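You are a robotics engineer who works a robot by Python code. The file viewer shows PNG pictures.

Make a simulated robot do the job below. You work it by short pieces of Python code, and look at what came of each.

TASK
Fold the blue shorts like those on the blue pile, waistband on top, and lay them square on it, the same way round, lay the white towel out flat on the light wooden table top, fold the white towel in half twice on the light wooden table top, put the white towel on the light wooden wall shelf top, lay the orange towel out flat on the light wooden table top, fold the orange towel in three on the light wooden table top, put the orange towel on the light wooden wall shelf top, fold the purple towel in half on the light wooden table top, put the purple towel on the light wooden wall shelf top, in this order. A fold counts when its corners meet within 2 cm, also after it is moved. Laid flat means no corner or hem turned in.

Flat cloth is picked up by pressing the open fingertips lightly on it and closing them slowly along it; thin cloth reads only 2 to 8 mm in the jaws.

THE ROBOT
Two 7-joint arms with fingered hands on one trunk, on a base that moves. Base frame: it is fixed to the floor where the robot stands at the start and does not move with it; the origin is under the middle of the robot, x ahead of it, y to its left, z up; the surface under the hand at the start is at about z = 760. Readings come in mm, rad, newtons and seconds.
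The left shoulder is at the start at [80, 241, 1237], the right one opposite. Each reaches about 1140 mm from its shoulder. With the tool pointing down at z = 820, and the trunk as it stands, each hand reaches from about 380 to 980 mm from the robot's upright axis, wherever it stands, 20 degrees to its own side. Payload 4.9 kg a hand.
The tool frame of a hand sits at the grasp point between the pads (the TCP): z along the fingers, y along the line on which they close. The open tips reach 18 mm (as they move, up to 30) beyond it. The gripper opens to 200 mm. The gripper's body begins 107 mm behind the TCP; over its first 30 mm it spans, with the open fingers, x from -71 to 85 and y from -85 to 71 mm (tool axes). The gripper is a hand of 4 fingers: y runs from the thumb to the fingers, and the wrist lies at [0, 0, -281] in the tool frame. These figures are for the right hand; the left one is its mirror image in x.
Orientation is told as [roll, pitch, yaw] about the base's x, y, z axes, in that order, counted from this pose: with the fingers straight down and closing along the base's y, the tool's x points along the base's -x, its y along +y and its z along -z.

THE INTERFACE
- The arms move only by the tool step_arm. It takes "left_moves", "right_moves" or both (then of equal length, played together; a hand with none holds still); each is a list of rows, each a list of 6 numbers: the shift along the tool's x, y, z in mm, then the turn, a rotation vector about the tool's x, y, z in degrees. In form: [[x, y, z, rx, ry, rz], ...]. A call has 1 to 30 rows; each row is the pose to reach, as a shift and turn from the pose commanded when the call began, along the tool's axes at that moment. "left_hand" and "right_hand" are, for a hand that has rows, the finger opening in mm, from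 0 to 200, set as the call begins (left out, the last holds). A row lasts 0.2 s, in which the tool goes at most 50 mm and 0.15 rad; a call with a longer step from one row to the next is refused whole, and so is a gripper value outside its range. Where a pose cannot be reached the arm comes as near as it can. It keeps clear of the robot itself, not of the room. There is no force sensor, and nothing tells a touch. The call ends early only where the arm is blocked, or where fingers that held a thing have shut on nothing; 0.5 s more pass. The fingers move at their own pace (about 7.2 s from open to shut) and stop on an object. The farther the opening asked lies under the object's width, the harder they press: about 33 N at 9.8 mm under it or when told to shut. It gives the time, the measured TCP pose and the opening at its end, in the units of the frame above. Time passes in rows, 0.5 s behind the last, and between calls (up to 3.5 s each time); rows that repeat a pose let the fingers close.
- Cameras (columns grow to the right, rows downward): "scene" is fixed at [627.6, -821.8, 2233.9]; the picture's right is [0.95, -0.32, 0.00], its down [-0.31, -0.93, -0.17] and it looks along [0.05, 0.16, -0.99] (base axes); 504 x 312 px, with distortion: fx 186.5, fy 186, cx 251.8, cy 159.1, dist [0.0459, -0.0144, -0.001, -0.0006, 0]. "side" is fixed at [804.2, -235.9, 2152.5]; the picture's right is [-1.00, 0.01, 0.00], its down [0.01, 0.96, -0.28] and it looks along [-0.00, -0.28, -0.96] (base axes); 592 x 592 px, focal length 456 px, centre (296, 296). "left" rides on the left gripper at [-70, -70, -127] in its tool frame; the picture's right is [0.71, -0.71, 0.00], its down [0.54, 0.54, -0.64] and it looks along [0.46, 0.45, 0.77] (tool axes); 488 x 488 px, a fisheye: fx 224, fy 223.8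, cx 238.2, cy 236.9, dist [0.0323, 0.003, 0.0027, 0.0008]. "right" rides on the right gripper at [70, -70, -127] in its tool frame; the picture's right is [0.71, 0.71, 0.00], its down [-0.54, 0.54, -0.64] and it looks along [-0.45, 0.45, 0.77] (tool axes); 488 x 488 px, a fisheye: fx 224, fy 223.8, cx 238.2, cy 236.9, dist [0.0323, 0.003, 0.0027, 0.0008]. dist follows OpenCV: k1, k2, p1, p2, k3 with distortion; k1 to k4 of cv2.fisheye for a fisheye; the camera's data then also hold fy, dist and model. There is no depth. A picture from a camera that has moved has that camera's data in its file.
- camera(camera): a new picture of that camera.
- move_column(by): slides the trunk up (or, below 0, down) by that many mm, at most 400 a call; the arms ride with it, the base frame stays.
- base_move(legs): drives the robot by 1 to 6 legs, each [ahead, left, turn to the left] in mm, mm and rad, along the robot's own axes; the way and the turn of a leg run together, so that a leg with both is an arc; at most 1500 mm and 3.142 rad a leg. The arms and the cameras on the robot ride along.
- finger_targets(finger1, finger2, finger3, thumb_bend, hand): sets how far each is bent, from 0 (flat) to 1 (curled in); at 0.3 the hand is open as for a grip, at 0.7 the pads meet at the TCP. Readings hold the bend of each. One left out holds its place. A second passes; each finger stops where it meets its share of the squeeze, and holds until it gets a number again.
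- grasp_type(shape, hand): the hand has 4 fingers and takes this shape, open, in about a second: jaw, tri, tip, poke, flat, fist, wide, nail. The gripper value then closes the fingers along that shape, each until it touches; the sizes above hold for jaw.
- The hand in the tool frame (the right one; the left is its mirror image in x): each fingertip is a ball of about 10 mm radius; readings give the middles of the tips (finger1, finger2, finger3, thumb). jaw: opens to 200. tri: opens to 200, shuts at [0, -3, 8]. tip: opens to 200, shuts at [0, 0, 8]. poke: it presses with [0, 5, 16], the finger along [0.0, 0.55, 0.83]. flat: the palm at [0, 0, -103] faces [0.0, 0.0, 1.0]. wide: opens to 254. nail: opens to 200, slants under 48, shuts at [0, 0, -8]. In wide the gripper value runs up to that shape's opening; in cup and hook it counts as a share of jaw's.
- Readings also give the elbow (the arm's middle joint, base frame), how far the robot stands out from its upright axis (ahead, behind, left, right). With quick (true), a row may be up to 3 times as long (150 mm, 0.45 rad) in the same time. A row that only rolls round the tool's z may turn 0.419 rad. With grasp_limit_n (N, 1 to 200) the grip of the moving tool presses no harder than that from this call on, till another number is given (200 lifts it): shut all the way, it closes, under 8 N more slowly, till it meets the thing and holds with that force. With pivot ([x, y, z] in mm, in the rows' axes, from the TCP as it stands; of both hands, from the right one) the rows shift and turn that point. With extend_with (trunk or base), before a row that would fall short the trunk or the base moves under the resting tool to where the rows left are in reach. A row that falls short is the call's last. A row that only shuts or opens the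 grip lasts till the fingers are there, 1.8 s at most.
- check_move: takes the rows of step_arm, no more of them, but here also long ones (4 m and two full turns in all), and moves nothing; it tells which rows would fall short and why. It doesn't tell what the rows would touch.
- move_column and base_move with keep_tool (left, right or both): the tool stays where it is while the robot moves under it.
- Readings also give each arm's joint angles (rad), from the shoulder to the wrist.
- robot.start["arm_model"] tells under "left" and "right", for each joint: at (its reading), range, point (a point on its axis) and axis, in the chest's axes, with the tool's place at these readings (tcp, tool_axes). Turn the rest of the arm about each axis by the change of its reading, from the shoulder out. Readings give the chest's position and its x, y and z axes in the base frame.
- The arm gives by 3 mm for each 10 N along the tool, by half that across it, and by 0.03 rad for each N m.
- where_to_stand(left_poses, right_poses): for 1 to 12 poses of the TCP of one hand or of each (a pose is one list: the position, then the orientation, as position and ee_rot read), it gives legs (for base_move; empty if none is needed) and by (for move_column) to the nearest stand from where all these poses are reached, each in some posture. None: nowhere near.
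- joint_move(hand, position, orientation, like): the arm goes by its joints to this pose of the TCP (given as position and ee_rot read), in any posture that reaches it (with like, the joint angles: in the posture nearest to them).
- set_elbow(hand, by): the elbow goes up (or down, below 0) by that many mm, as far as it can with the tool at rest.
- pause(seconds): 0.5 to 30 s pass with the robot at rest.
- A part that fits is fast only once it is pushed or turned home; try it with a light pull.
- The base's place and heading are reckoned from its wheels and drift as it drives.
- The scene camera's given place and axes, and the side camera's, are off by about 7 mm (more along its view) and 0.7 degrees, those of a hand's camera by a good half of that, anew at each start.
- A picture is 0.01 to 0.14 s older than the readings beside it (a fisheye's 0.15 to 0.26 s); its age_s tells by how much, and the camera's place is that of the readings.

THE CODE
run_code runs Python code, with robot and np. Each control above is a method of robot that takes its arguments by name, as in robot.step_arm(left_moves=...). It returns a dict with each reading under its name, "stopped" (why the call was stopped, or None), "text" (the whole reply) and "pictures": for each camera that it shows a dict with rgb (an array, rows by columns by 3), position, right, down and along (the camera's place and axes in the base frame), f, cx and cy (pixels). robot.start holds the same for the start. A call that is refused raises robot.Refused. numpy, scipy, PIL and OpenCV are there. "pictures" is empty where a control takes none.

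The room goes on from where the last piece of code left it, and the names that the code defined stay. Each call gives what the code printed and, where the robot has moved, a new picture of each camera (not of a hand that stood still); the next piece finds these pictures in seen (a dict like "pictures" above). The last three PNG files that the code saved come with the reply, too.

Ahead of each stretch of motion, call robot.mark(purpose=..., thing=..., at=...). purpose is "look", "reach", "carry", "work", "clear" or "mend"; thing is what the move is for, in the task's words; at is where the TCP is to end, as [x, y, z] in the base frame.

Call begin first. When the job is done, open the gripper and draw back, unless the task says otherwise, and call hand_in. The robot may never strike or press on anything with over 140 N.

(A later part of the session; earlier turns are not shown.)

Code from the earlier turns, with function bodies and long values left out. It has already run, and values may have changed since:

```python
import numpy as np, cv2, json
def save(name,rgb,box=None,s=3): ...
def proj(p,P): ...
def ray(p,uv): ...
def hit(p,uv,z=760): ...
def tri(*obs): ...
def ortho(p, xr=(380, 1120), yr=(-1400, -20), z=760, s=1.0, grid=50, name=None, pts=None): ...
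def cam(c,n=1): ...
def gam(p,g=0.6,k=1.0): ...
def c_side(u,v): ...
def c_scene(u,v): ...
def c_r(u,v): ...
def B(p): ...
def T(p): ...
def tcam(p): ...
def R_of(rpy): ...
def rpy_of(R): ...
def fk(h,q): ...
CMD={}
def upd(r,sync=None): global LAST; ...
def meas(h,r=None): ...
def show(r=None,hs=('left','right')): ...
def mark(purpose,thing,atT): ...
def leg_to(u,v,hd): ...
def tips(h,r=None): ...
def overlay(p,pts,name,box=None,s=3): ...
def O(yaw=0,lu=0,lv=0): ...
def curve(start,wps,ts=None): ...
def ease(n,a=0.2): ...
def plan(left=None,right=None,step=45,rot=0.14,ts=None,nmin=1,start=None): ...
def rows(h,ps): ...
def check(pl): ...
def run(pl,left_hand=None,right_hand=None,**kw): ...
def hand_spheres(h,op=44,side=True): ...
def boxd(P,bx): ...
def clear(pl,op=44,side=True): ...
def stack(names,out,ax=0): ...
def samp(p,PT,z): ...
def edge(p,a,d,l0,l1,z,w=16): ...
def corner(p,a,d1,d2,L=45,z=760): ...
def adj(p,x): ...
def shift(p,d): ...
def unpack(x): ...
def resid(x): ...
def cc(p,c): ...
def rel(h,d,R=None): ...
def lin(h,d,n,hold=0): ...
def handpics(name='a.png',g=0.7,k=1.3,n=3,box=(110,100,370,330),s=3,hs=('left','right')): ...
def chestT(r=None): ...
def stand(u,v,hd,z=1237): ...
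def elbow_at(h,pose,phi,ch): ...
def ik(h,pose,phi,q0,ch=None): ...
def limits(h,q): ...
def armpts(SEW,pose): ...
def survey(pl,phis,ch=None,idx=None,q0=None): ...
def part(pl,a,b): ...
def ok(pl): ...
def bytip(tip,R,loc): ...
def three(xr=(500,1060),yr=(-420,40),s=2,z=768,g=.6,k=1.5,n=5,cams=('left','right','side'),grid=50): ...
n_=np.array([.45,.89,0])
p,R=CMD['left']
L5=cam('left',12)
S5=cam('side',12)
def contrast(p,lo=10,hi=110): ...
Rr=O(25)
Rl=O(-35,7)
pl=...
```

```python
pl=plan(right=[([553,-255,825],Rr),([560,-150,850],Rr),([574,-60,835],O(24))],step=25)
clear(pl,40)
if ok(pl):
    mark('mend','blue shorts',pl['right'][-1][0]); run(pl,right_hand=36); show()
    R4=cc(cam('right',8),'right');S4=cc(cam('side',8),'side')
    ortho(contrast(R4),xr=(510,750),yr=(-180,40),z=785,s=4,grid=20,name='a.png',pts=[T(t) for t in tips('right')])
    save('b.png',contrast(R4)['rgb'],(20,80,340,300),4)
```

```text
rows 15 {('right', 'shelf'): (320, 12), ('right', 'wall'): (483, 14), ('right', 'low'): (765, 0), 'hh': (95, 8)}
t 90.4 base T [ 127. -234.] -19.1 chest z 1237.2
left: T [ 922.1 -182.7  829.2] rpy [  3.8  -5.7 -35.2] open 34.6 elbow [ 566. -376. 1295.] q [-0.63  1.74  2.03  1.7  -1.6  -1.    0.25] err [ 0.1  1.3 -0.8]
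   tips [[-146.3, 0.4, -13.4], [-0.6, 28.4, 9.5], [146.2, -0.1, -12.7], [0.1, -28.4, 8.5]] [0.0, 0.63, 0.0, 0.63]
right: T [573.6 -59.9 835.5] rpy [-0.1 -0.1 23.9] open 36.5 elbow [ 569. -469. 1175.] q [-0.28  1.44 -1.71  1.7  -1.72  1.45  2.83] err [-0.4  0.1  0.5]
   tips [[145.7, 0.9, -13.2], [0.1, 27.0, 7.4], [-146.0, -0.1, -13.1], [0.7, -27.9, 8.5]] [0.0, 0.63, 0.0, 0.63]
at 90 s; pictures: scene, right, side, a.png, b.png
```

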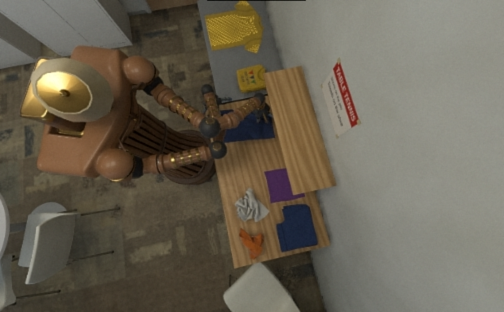

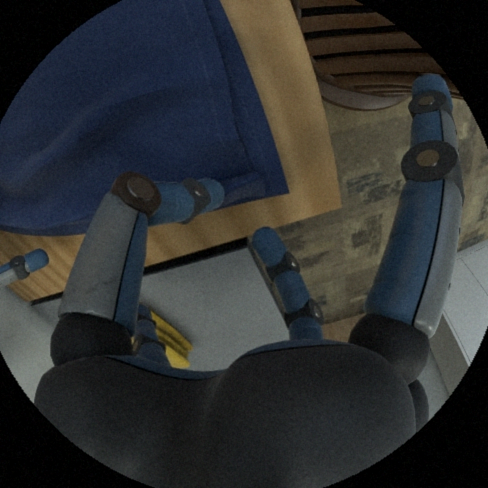

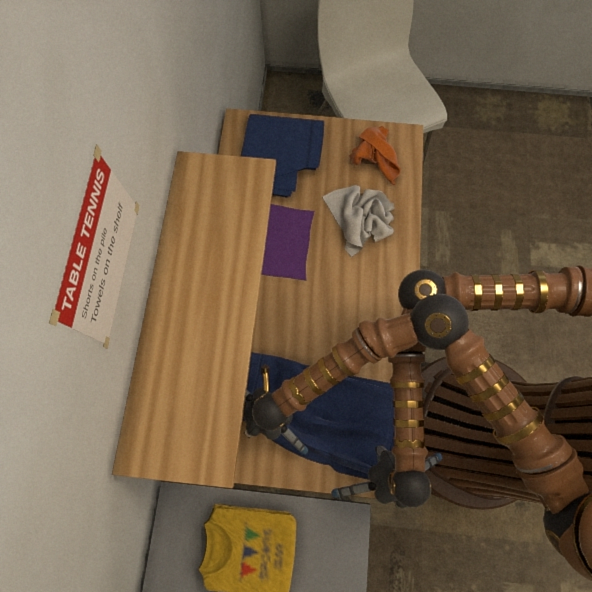

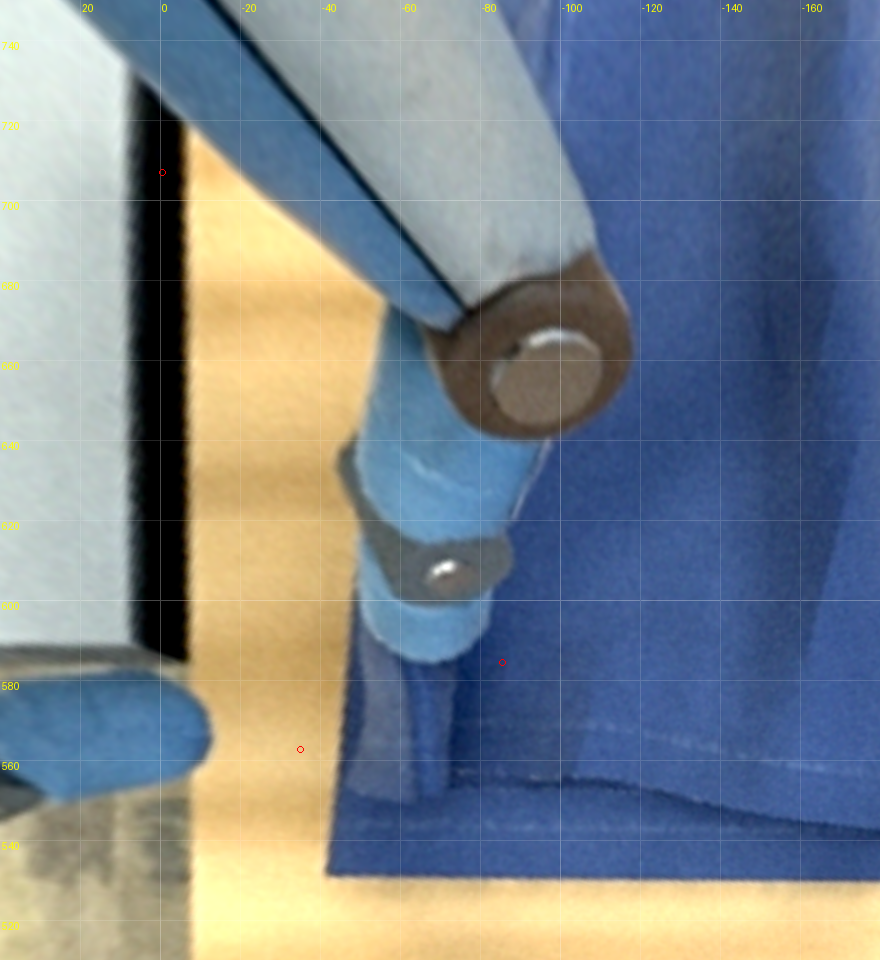

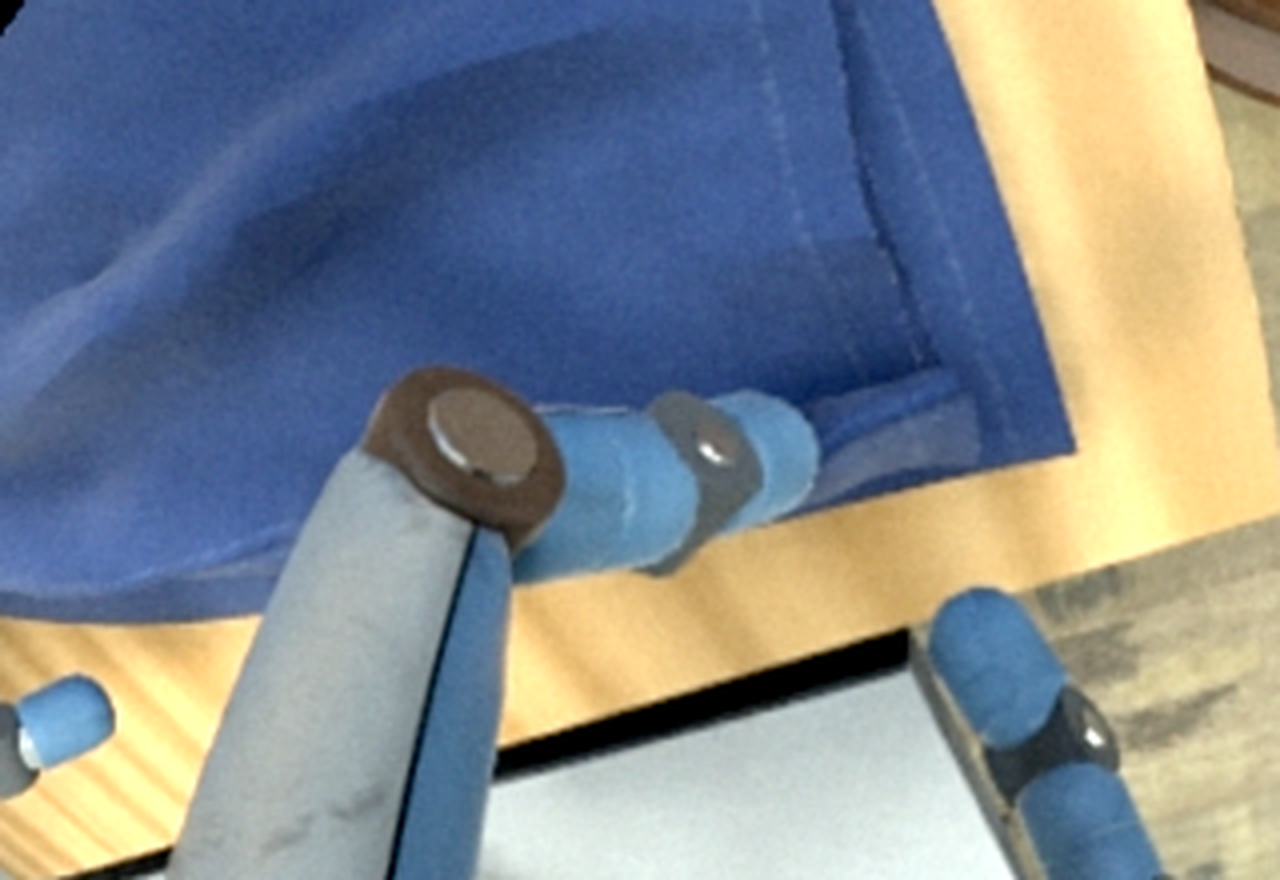

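```python
Rr=O(24,-4.9,11); TH_=[0.7,-27.9,8.5]; Rl=O(-35,4)
pl=plan(left=[([915,-181,805],O(-35,6)),([914,-181,787],Rl)],right=[bytip([584,-90,800],Rr,TH_),bytip([583,-88,776],Rr,TH_)],step=12)
clear(pl,36)
mark('mend','blue shorts',pl['right'][-1][0]); run(pl)
run({'left':lin('left',[0,0,0],8),'right':lin('right',[0,0,0],8)},0,0,grasp_limit_n=12); show()
pl=plan(left=[rel('left',[0,-8,45],O(-32,12))],right=[rel('right',[0,-10,55],O(24,0,4))],step=12); clear(pl,0); run(pl); show()
handpics('a.png',0.6,1.6,box=(90,90,370,330))
ortho(contrast(cc(cam('side',5),'side'),15,120),xr=(500,1060),yr=(-420,40),s=2,z=768,name='b.png')
```

```text
rows 9 {('left', 'shelf'): (13, 8), ('left', 'wall'): (152, 0), ('left', 'low'): (762, 8), ('right', 'shelf'): (304, 5), ('right', 'wall'): (481, 3), ('right', 'low'): (761, 8), 'hh': (105, 8)}
t 96.6 base T [ 127. -234.] -19.1 chest z 1237.2
left: T [ 914.4 -180.   787.3] rpy [  2.2  -3.4 -35.1] open 0.0 elbow [ 578. -370. 1267.] q [-0.6   1.68  2.07  1.65 -1.6  -1.01  0.26] err [0.4 1.  0.3]
   tips [[-114.4, 0.2, 6.0], [-0.3, 8.2, 11.6], [116.0, 0.7, 5.7], [-0.1, -10.0, 10.5]] [0.26, 0.67, 0.26, 0.7]
right: T [573.2 -64.3 790.5] rpy [12.  -0.2 24.1] open 0.0 elbow [ 557. -527. 1121.] q [-0.15  1.32 -1.72  1.74 -1.76  1.27  2.72] err [-0.   0.1  0.4]
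   tips [[115.8, -0.6, 5.8], [0.1, 10.4, 13.3], [-116.2, -0.5, 8.0], [0.4, -9.2, 11.5]] [0.26, 0.67, 0.26, 0.7]
rows 6 {('left', 'shelf'): (15, 0), ('left', 'wall'): (157, 0), ('left', 'low'): (767, 0), ('right', 'shelf'): (308, 0), ('right', 'wall'): (482, 0), ('right', 'low'): (770, 0), 'hh': (105, 0)}
t 98.3 base T [ 127. -234.] -19.1 chest z 1237.1
left: T [ 913.9 -188.   831.5] rpy [  6.1  -9.9 -32.5] open 0.0 elbow [ 546. -391. 1302.] q [-0.68  1.76  2.04  1.79 -1.5  -0.92  0.22] err [-0.1  1.  -0.5]
   tips [[-114.4, 0.2, 6.0], [-0.3, 8.2, 11.6], [116.0, 0.7, 5.7], [-0.3, -8.8, 10.5]] [0.26, 0.67, 0.26, 0.7]
right: T [572.7 -74.3 844.9] rpy [ 3.6 -1.6 24.1] open 0.0 elbow [ 569. -505. 1173.] q [-0.2   1.44 -1.7   1.79 -1.74  1.41  2.82] err [-0.6  0.1 -0.2]
   tips [[115.8, -0.6, 5.8], [0.1, 10.4, 13.3], [-116.2, -0.5, 8.0], [-0.2, -7.8, 12.1]] [0.26, 0.67, 0.26, 0.7]
at 99 s; pictures: scene, right, left, side, a.png, b.png
```

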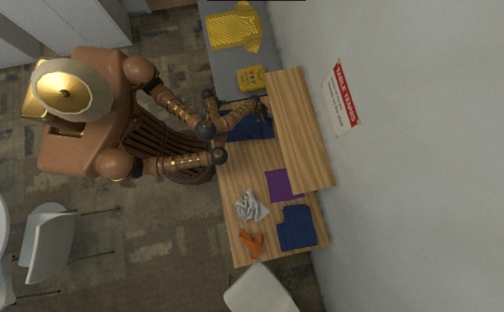

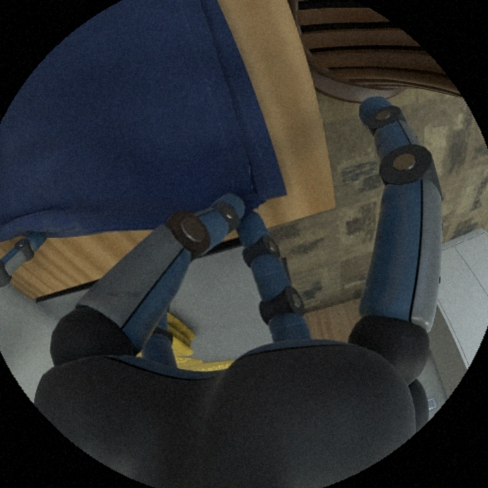

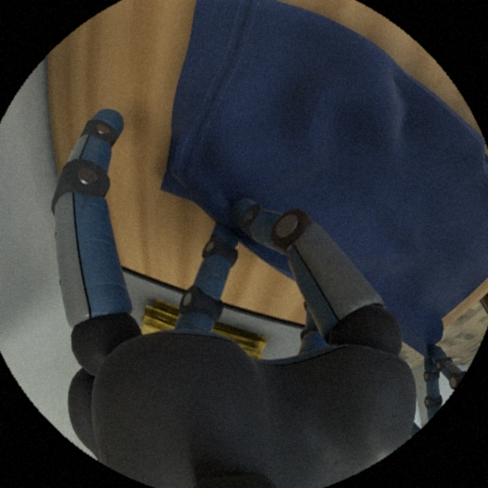

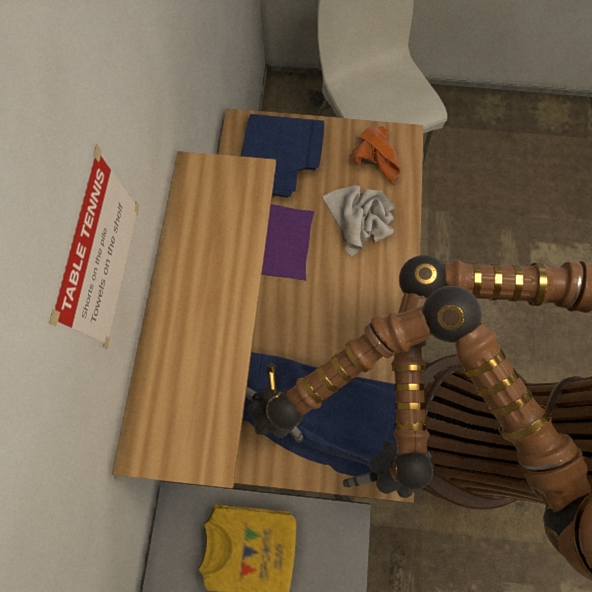

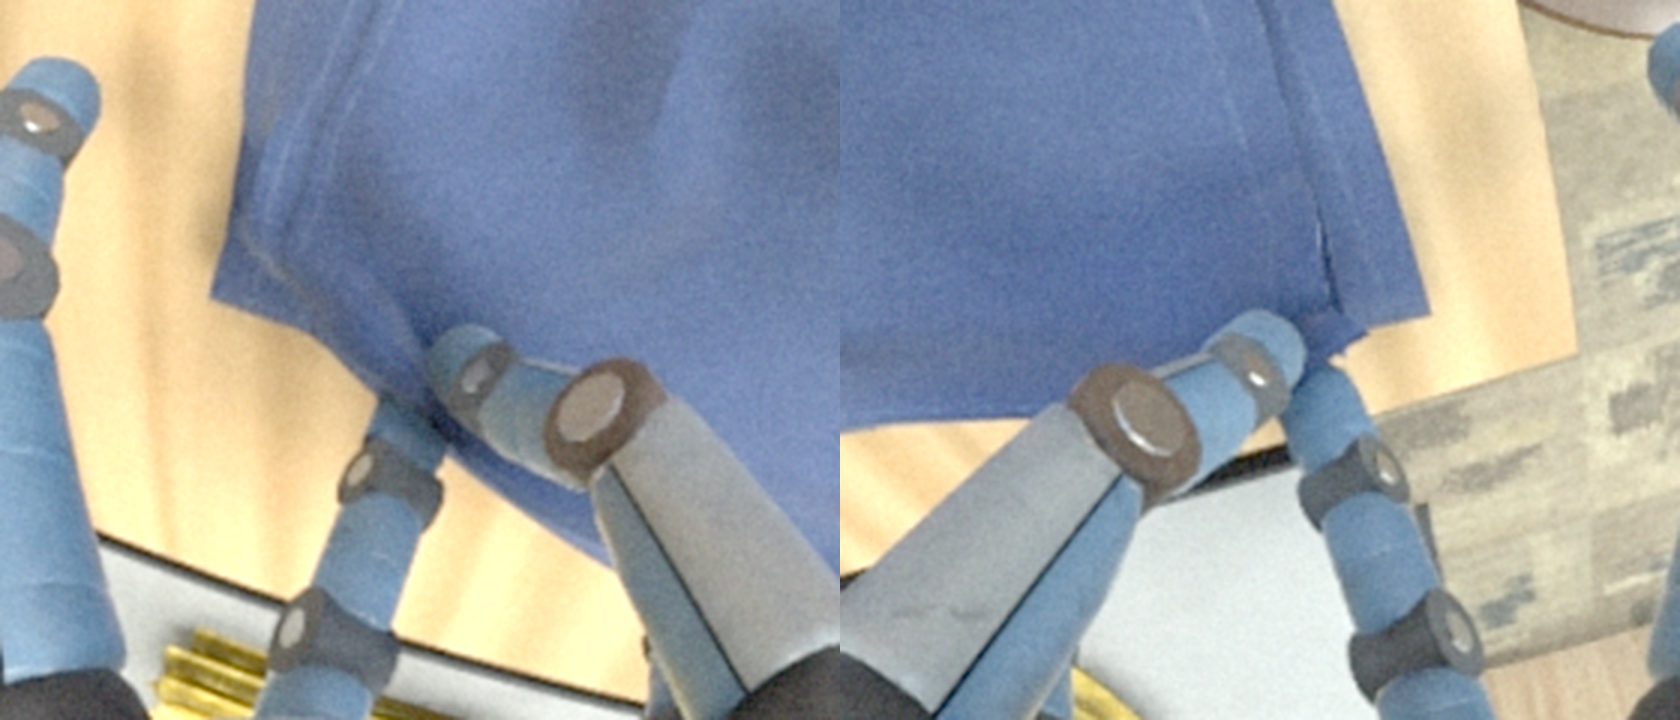

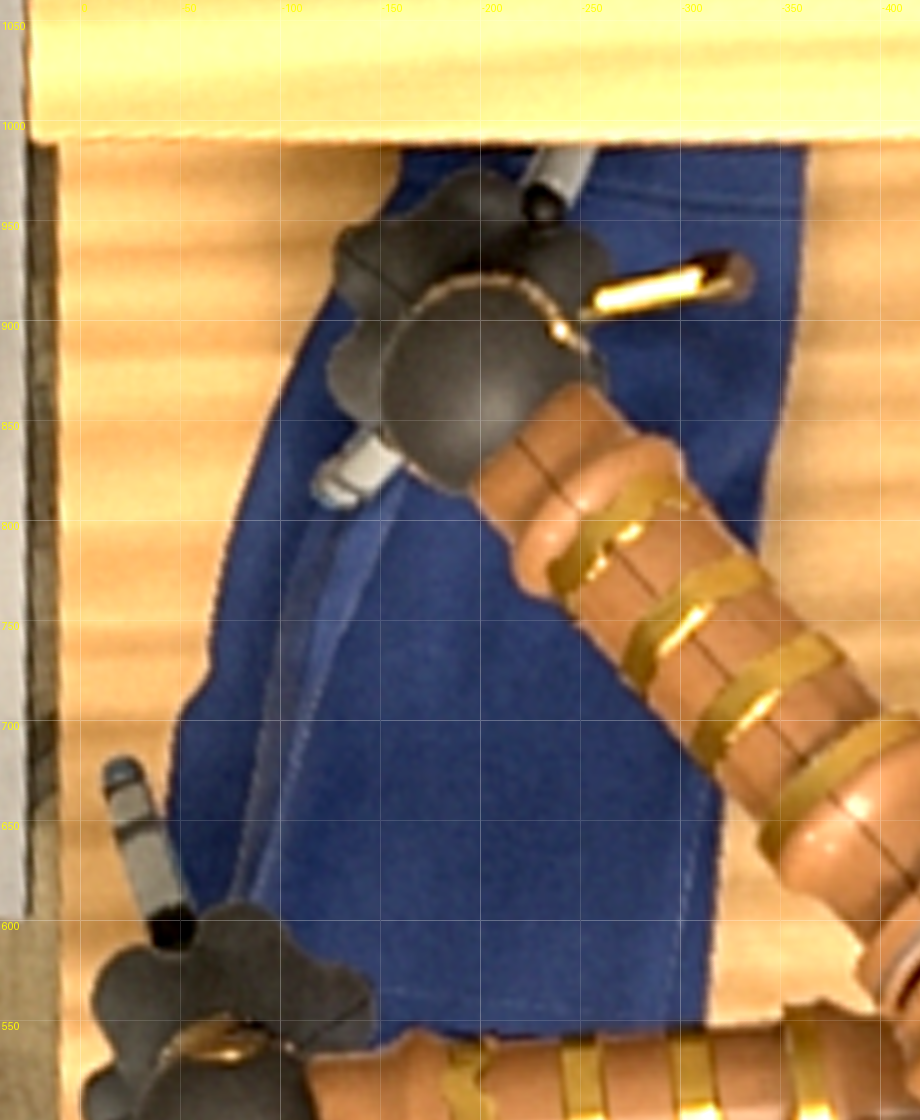

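```python
pl=plan(left=[([918,-232,888],O(-22,20,-10))],right=[([570,-88,865],O(24,0,-5))],step=14); clear(pl,0)
if ok(pl):
    run(pl); show(); handpics('c.png',0.6,1.6,box=(90,60,370,330))
    ortho(contrast(cc(cam('side',5),'side'),15,120),xr=(500,1060),yr=(-420,40),s=2,z=768,name='b.png')
    save('a.png',contrast(cam('scene',8),10,110)['rgb'],(200,85,290,160),10)
```

```text
rows 7 {('left', 'shelf'): (43, 6), ('left', 'wall'): (151, 6), ('left', 'low'): (811, 0), ('right', 'shelf'): (309, 5), ('right', 'wall'): (484, 0), ('right', 'low'): (822, 0), 'hh': (117, 0)}
t 100.6 base T [ 127. -234.] -19.1 chest z 1236.8
left: T [ 917.6 -231.   888. ] rpy [ -1.8 -22.  -21.7] open 0.0 elbow [ 526. -390. 1361.] q [-0.72  1.9   2.05  1.92 -1.29 -0.92  0.19] err [-0.4  1.  -0. ]
   tips [[-114.4, 0.2, 6.0], [-0.3, 8.2, 11.6], [116.0, 0.7, 5.7], [-0.5, -9.3, 10.4]] [0.26, 0.67, 0.26, 0.7]
right: T [570.3 -88.  864.6] rpy [-4.4  2.1 23.9] open 0.0 elbow [ 571. -475. 1199.] q [-0.27  1.5  -1.7   1.74 -1.66  1.54  2.84] err [ 0.3  0.  -0.4]
   tips [[115.8, -0.6, 5.8], [0.1, 10.4, 13.3], [-116.2, -0.5, 8.0], [-0.2, -7.8, 12.1]] [0.26, 0.67, 0.26, 0.7]
at 101 s; pictures: scene, right, left, side, c.png, b.png, a.png
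```

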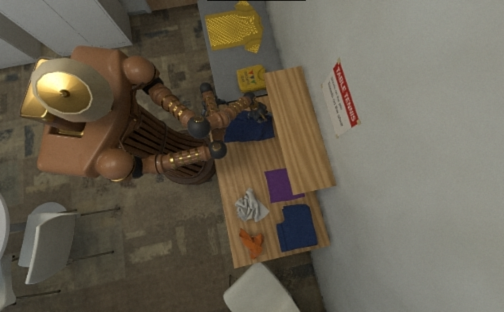

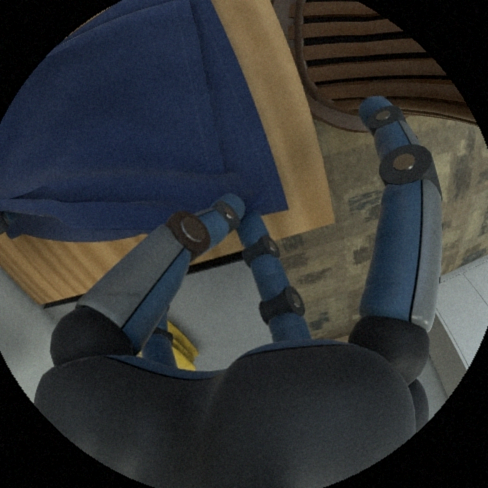

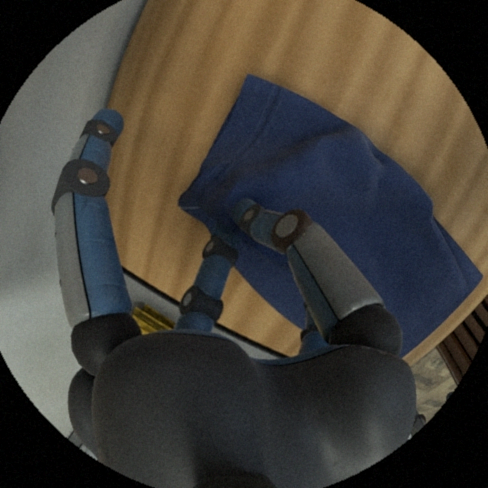

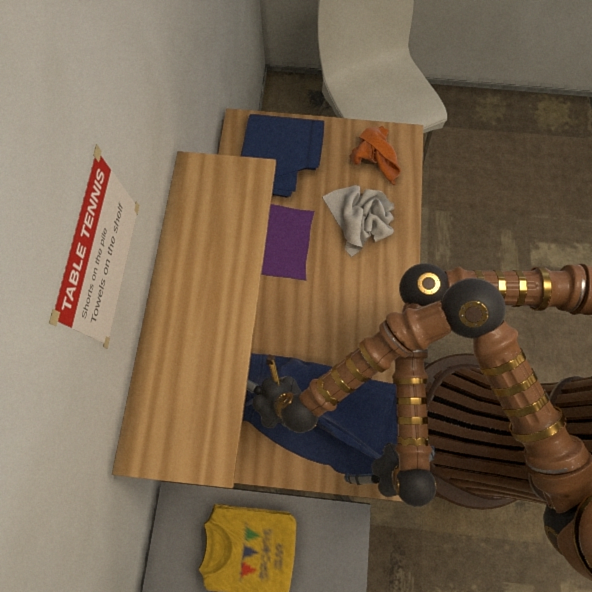

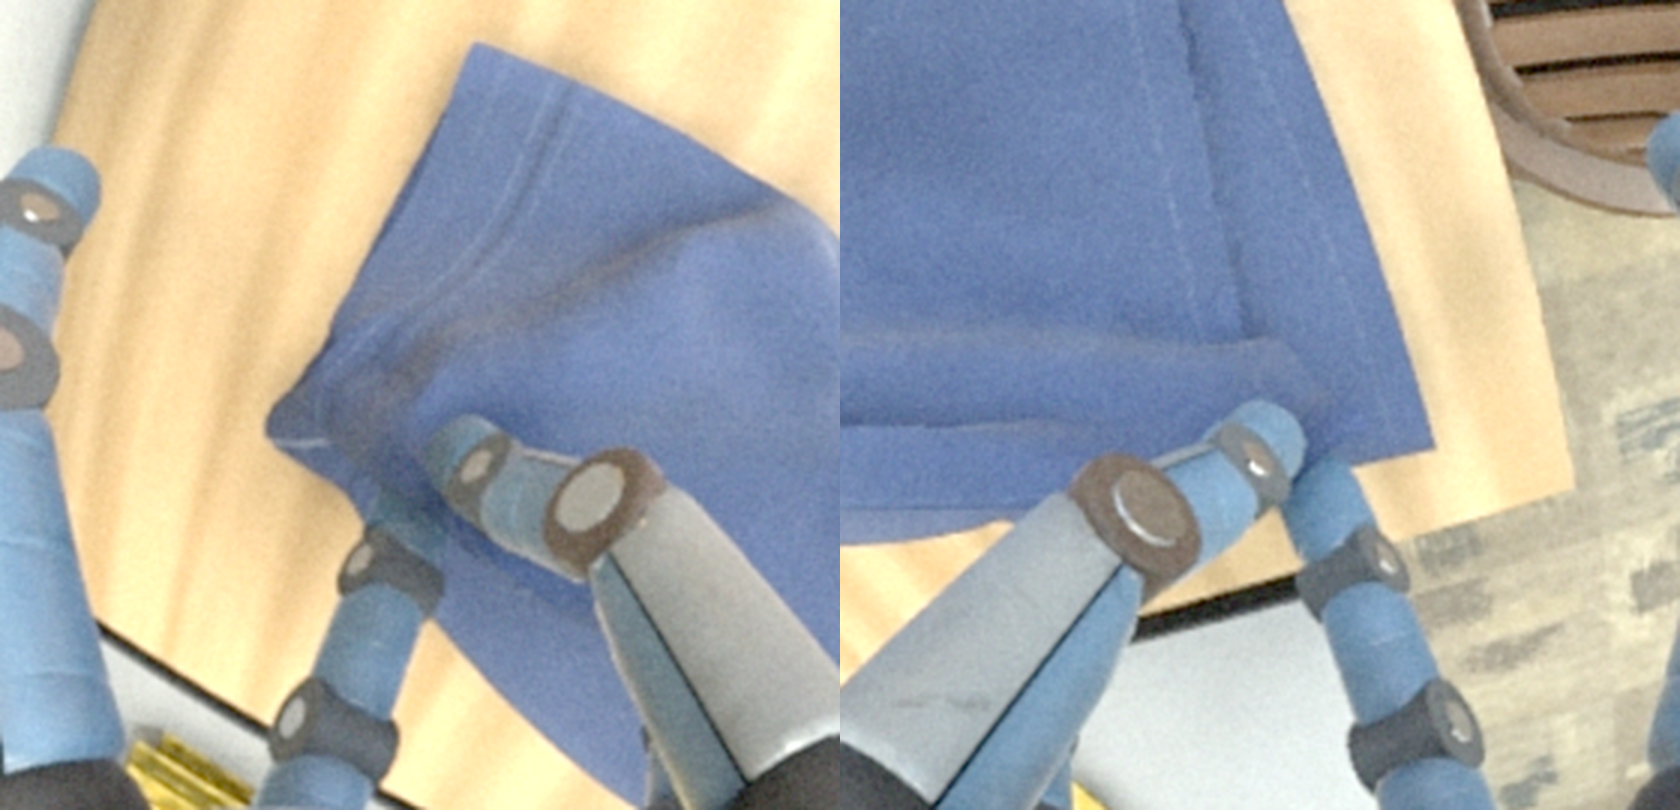

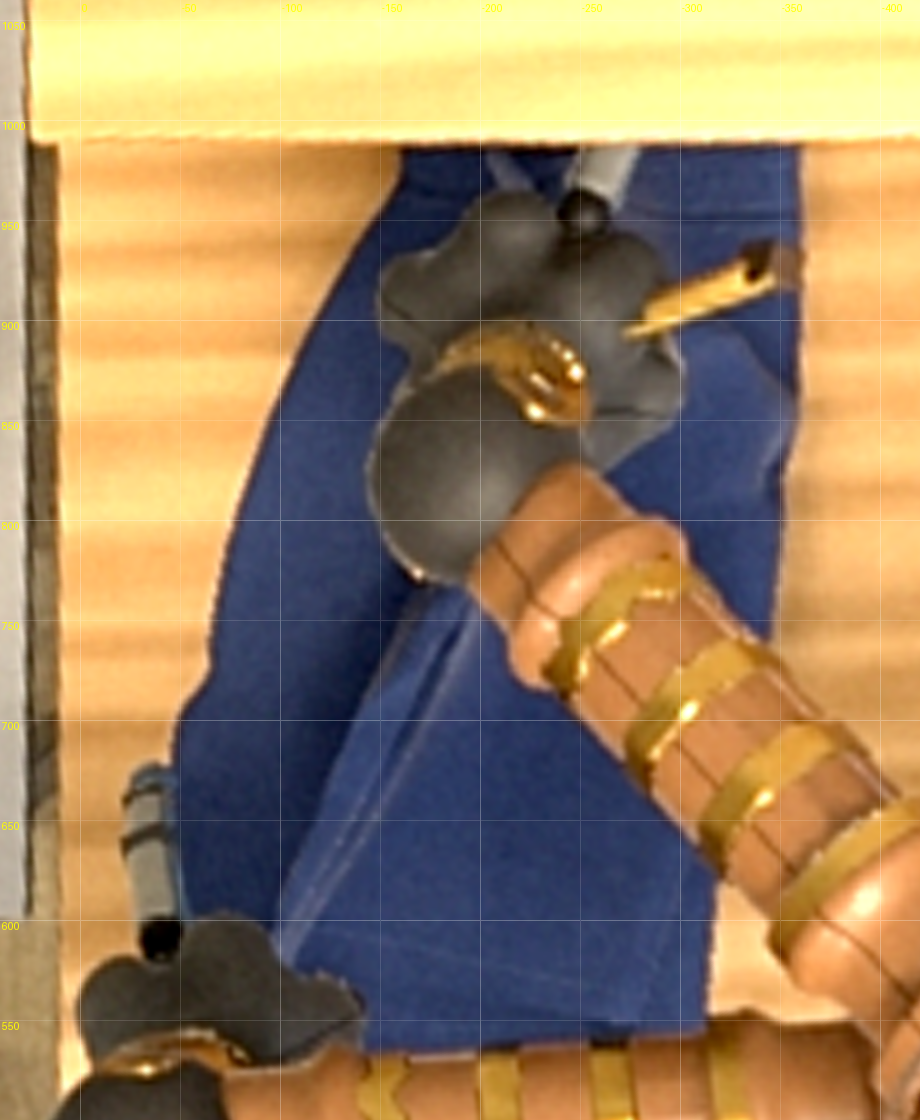

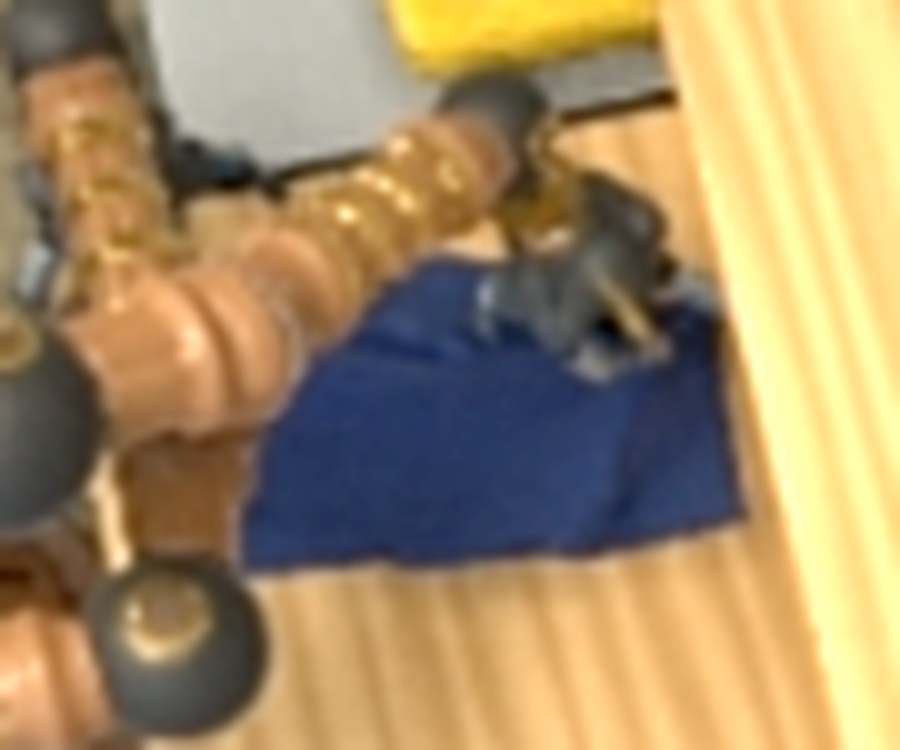

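```python
pl=plan(left=[([917,-190,850],O(-25,13,-5)),([916,-163,808],O(-28,7,0))],right=[([575,-85,875],O(30,0,0)),([585,-75,880],O(40,0,0))],step=14); clear(pl,0)
if ok(pl):
    run(pl,right_hand=30); show(); V=three()
    ortho(contrast(V['left']),xr=(780,1060),yr=(-380,-40),z=772,s=3.2,grid=20,name='a.png')
```

```text
rows 10 {('left', 'shelf'): (20, 9), ('left', 'wall'): (147, 5), ('left', 'low'): (784, 9), ('right', 'shelf'): (297, 9), ('right', 'wall'): (487, 0), ('right', 'low'): (842, 0), 'hh': (138, 5)}
t 103.2 base T [ 127. -234.] -19.1 chest z 1237.7
left: T [ 916.5 -162.1  808.3] rpy [  3.2  -6.4 -27.9] open 0.0 elbow [ 586. -356. 1313.] q [-0.56  1.79  2.14  1.72 -1.62 -0.89  0.31] err [0.5 0.9 0.3]
   tips [[-114.4, 0.2, 6.0], [-0.3, 8.2, 11.6], [116.0, 0.7, 5.7], [-0.5, -9.3, 10.4]] [0.26, 0.67, 0.26, 0.7]
right: T [584.9 -75.1 880.4] rpy [ 0.2 -0.1 40. ] open 32.0 elbow [ 572. -488. 1204.] q [-0.24  1.5  -1.67  1.74 -1.66  1.48  2.52] err [-0.1 -0.1  0.4]
   tips [[145.7, -0.8, -12.3], [-0.4, 24.3, 7.5], [-146.3, 0.4, -13.5], [-0.3, -24.4, 8.2]] [0.0, 0.64, 0.0, 0.63]
at 103 s; pictures: scene, right, left, side, b.png, c.png, a.png
```

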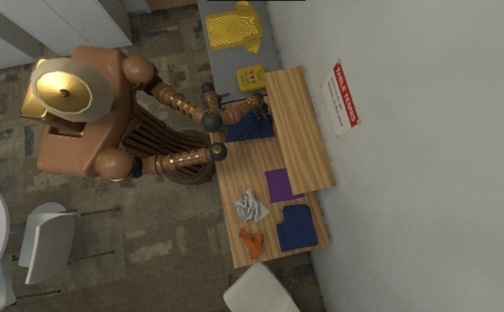

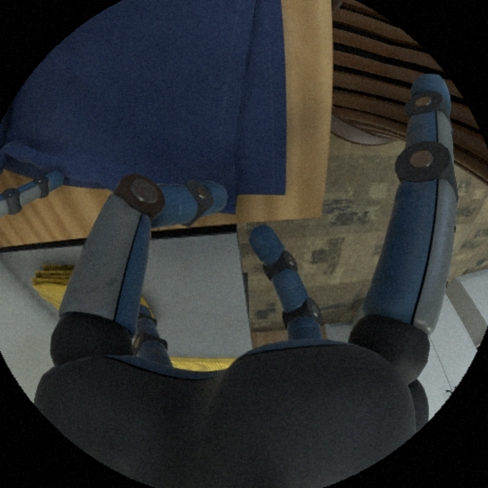

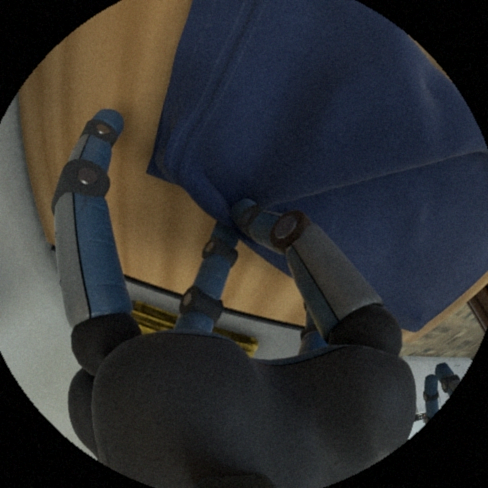

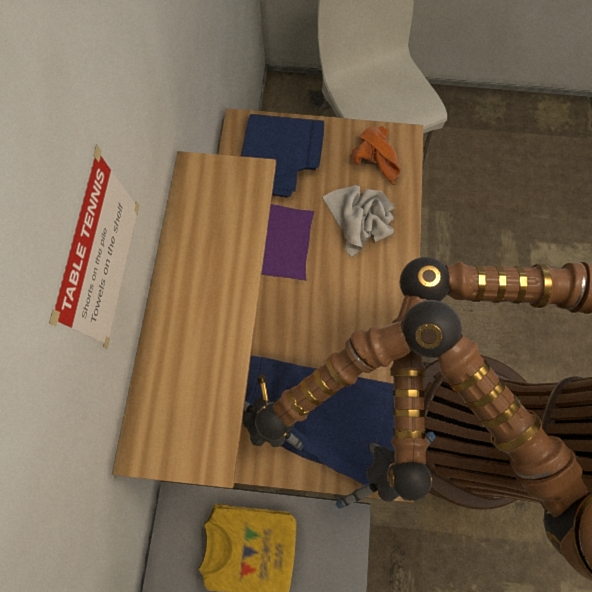

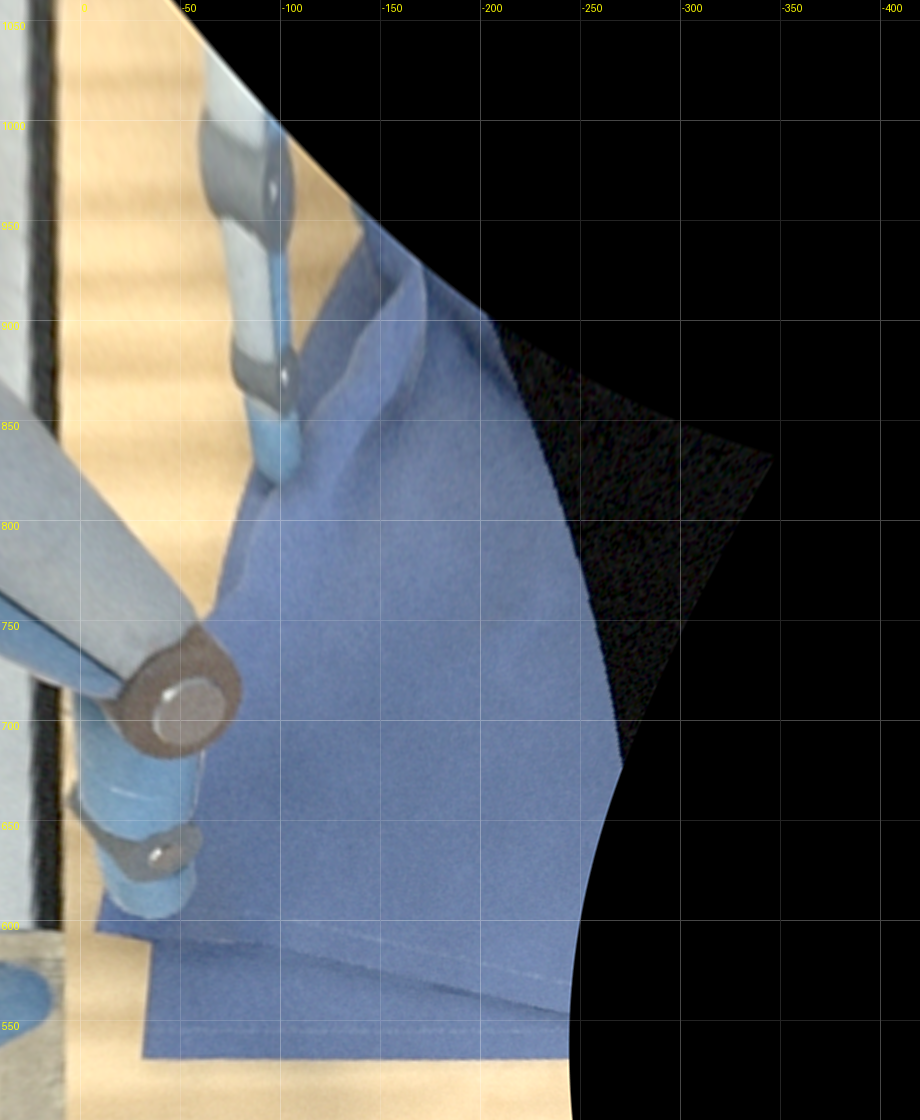

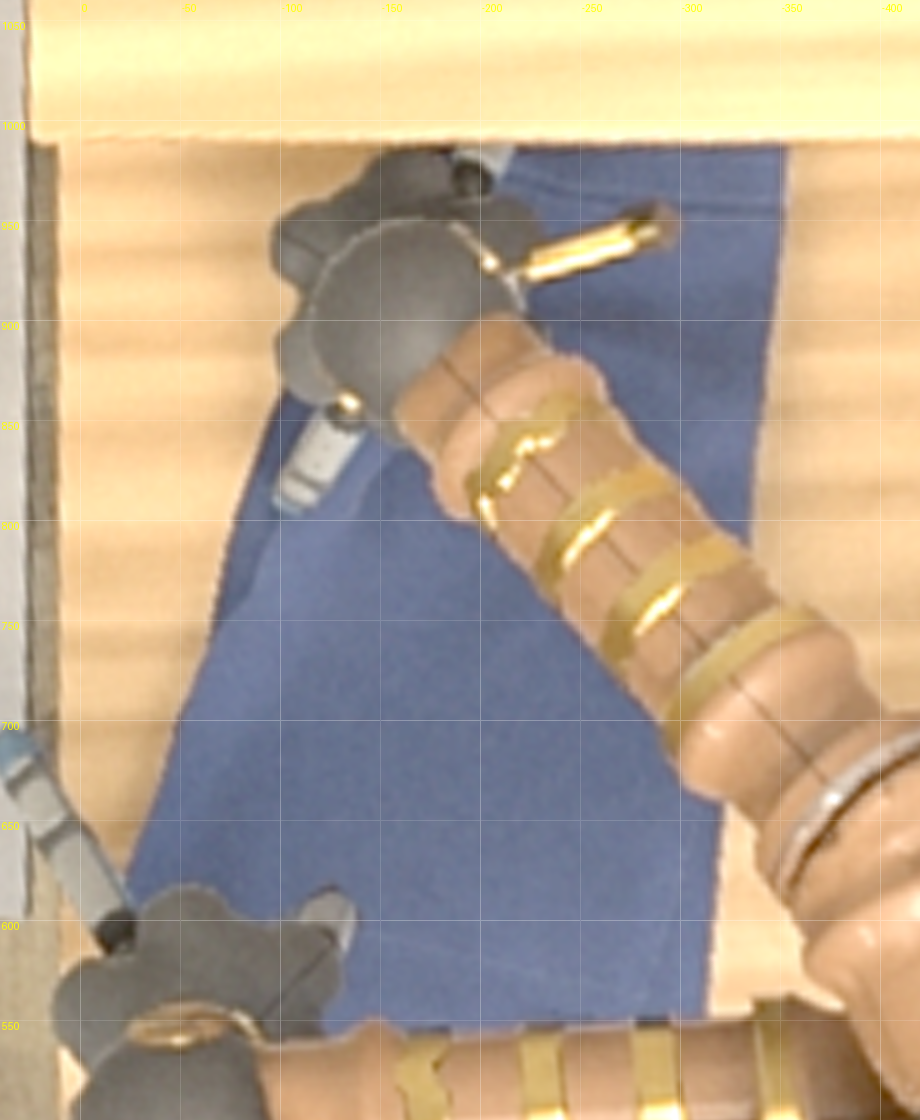

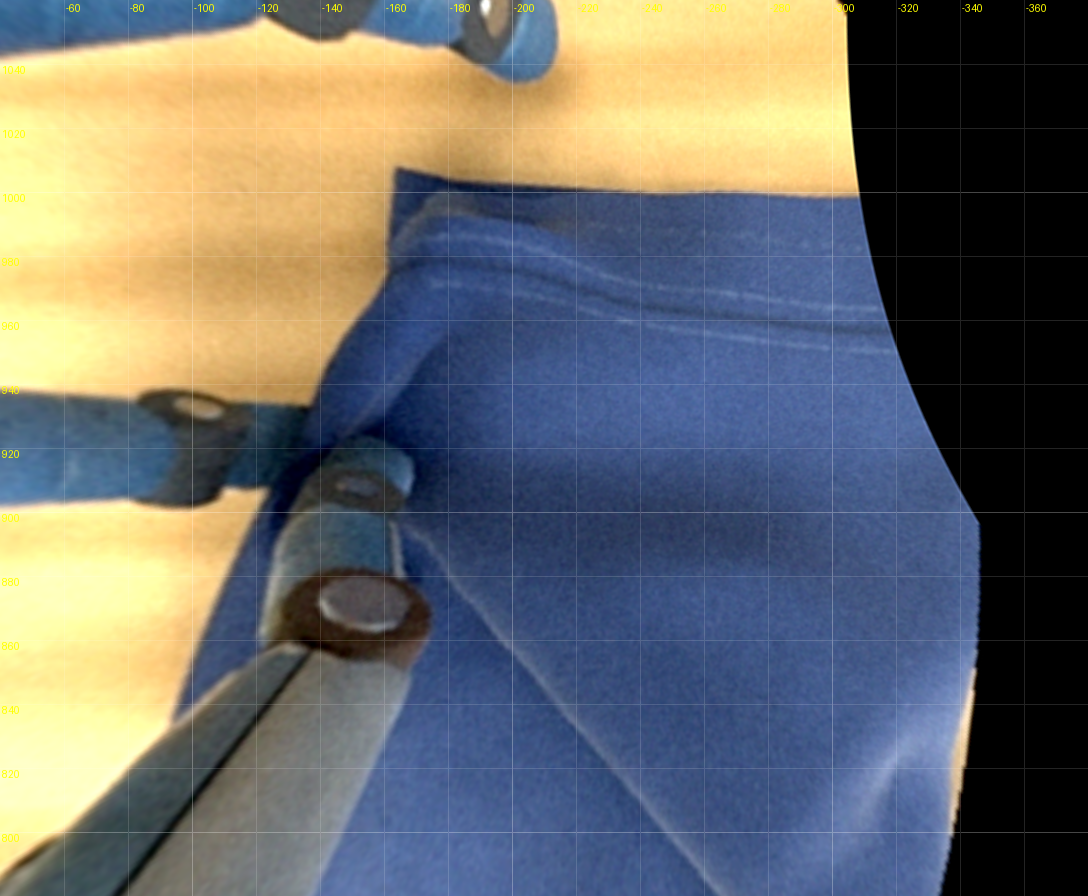

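```python
Rr=O(70,0,-2)
pl=plan(right=[([616,-28,830],O(66)),([620,-24,800],Rr)],step=20); clear(pl,32)
mark('mend','blue shorts',[620,-24,780]); run(pl); show(hs=['right'])
R4=cc(cam('right',6),'right')
ortho(contrast(R4),xr=(510,750),yr=(-180,40),z=763,s=4,grid=20,name='a.png',pts=[T(t) for t in tips('right')])
```

```text
rows 9 {('right', 'shelf'): (282, 8), ('right', 'wall'): (494, 0), ('right', 'low'): (776, 8), 'hh': (115, 8)}
t 105.5 base T [ 127. -234.] -19.1 chest z 1237.8
right: T [619.6 -23.9 800.3] rpy [-0.8  1.9 69.8] open 32.0 elbow [ 562. -416. 1169.] q [-0.41  1.43 -1.75  1.45 -1.7   1.41  1.9 ] err [-0.4  0.1  0.3]
   tips [[145.7, -0.8, -12.3], [-0.4, 24.3, 7.5], [-146.3, 0.4, -13.5], [-0.3, -24.4, 8.2]] [0.0, 0.64, 0.0, 0.63]
at 105 s; pictures: scene, right, side, a.png
```

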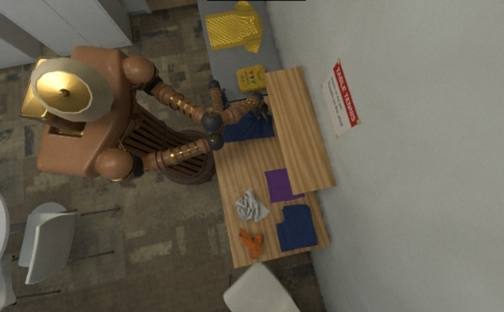

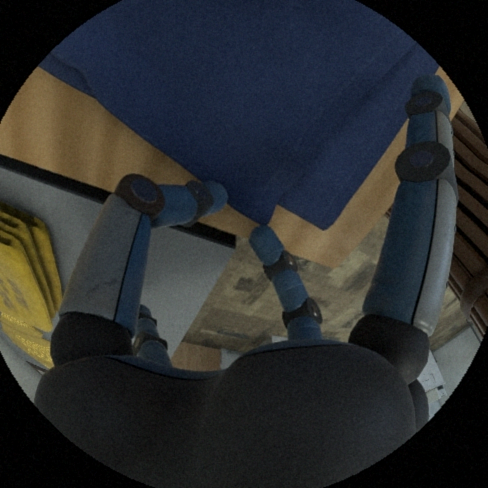

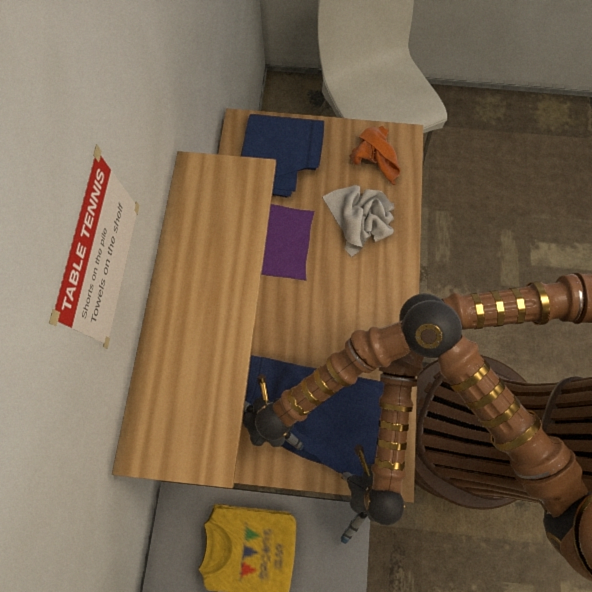

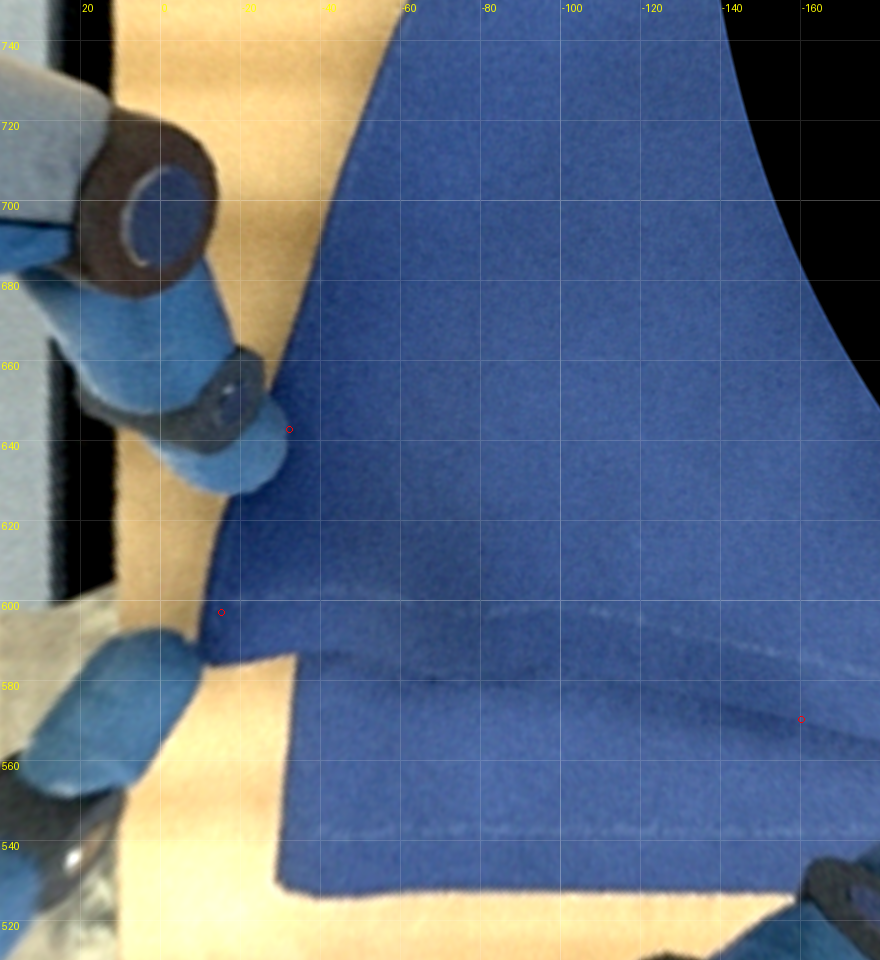

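```python
def pinch(spec,n=9,lift=None,nl=4,**kw):
    "spec: hand->(shift while closing); then rise by lift in the same call"
    pl={}
    for h,d in spec.items():
        p,R=CMD[h]; d=np.array(d,float); ps=[(p+d*min((i+1)/(n-2),1)+[0,0,0.02*i],R) for i in range(n)]
        if lift is not None:
            l=np.array(lift[h] if isinstance(lift,dict) else lift,float); ps+=[(p+d+l*(i+1)/nl,R) for i in range(nl)]
        pl[h]=ps
    return run(pl,**{h+'_hand':0 for h in spec},**kw)
run(plan(right=[([612,-22,779],Rr)],step=9)); show(hs=['right'])
pinch({'right':[12,-4.5,0]},lift=[0,0,14],nl=2,grasp_limit_n=200); show(hs=['right'])
pl=plan(left=[([897,-150,806],O(-26,4)),([880,-138,802],O(-24,2))],right=[([598,-35,796],O(74,0,-2)),([574,-44,795],O(79,0,-2))],step=8); clear(pl,0)
run(pl); show(); V=three()
ortho(contrast(V['left']),xr=(780,1060),yr=(-380,-40),z=772,s=3.2,grid=20,name='a.png')
```

```text
t 106.5 base T [ 127. -234.] -19.1 chest z 1237.9
right: T [611.9 -21.7 780.4] rpy [-0.8  1.8 69.8] open 32.0 elbow [ 560. -413. 1158.] q [-0.42  1.41 -1.77  1.45 -1.72  1.39  1.91] err [-0.1  0.3  1.4]
   tips [[145.7, -0.8, -12.3], [-0.1, 23.5, 8.1], [-146.3, 0.4, -13.5], [-0.3, -24.4, 8.2]] [0.0, 0.64, 0.0, 0.63]
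t 109.1 base T [ 127. -234.] -19.1 chest z 1237.7
right: T [623.7 -26.5 793.2] rpy [-0.9  1.8 69.8] open 0.0 elbow [ 562. -418. 1166.] q [-0.4   1.43 -1.76  1.44 -1.7   1.4   1.89] err [-0.3  0.   0.2]
   tips [[124.8, 0.1, 3.1], [-0.5, 10.6, 9.5], [-125.6, 0.3, 2.1], [0.3, -8.5, 8.8]] [0.18, 0.69, 0.18, 0.7]
rows 9 {('left', 'shelf'): (21, 0), ('left', 'wall'): (149, 0), ('left', 'low'): (778, 8), ('right', 'shelf'): (282, 0), ('right', 'wall'): (510, 0), ('right', 'low'): (769, 0), 'hh': (114, 8)}
t 111.2 base T [ 127. -234.] -19.1 chest z 1237.5
left: T [ 880.2 -137.3  801.9] rpy [  0.8  -2.  -24. ] open 0.0 elbow [ 591. -350. 1314.] q [-0.54  1.79  2.14  1.77 -1.67 -0.95  0.35] err [ 0.2  0.7 -0.1]
   tips [[-114.4, 0.2, 6.0], [0.4, 8.8, 12.7], [116.0, 0.7, 5.7], [-0.5, -9.3, 10.4]] [0.26, 0.66, 0.26, 0.7]
right: T [573.6 -44.3 794.6] rpy [-0.5  1.8 78.9] open 0.0 elbow [ 565. -440. 1165.] q [-0.35  1.43 -1.78  1.62 -1.73  1.41  1.86] err [-0.4 -0.3 -0.4]
   tips [[126.0, 0.1, 3.1], [-0.5, 10.6, 9.5], [-125.7, -0.3, 3.3], [0.3, -8.5, 8.8]] [0.18, 0.69, 0.18, 0.7]
at 111 s; pictures: scene, right, left, side, b.png, c.png, a.png
```

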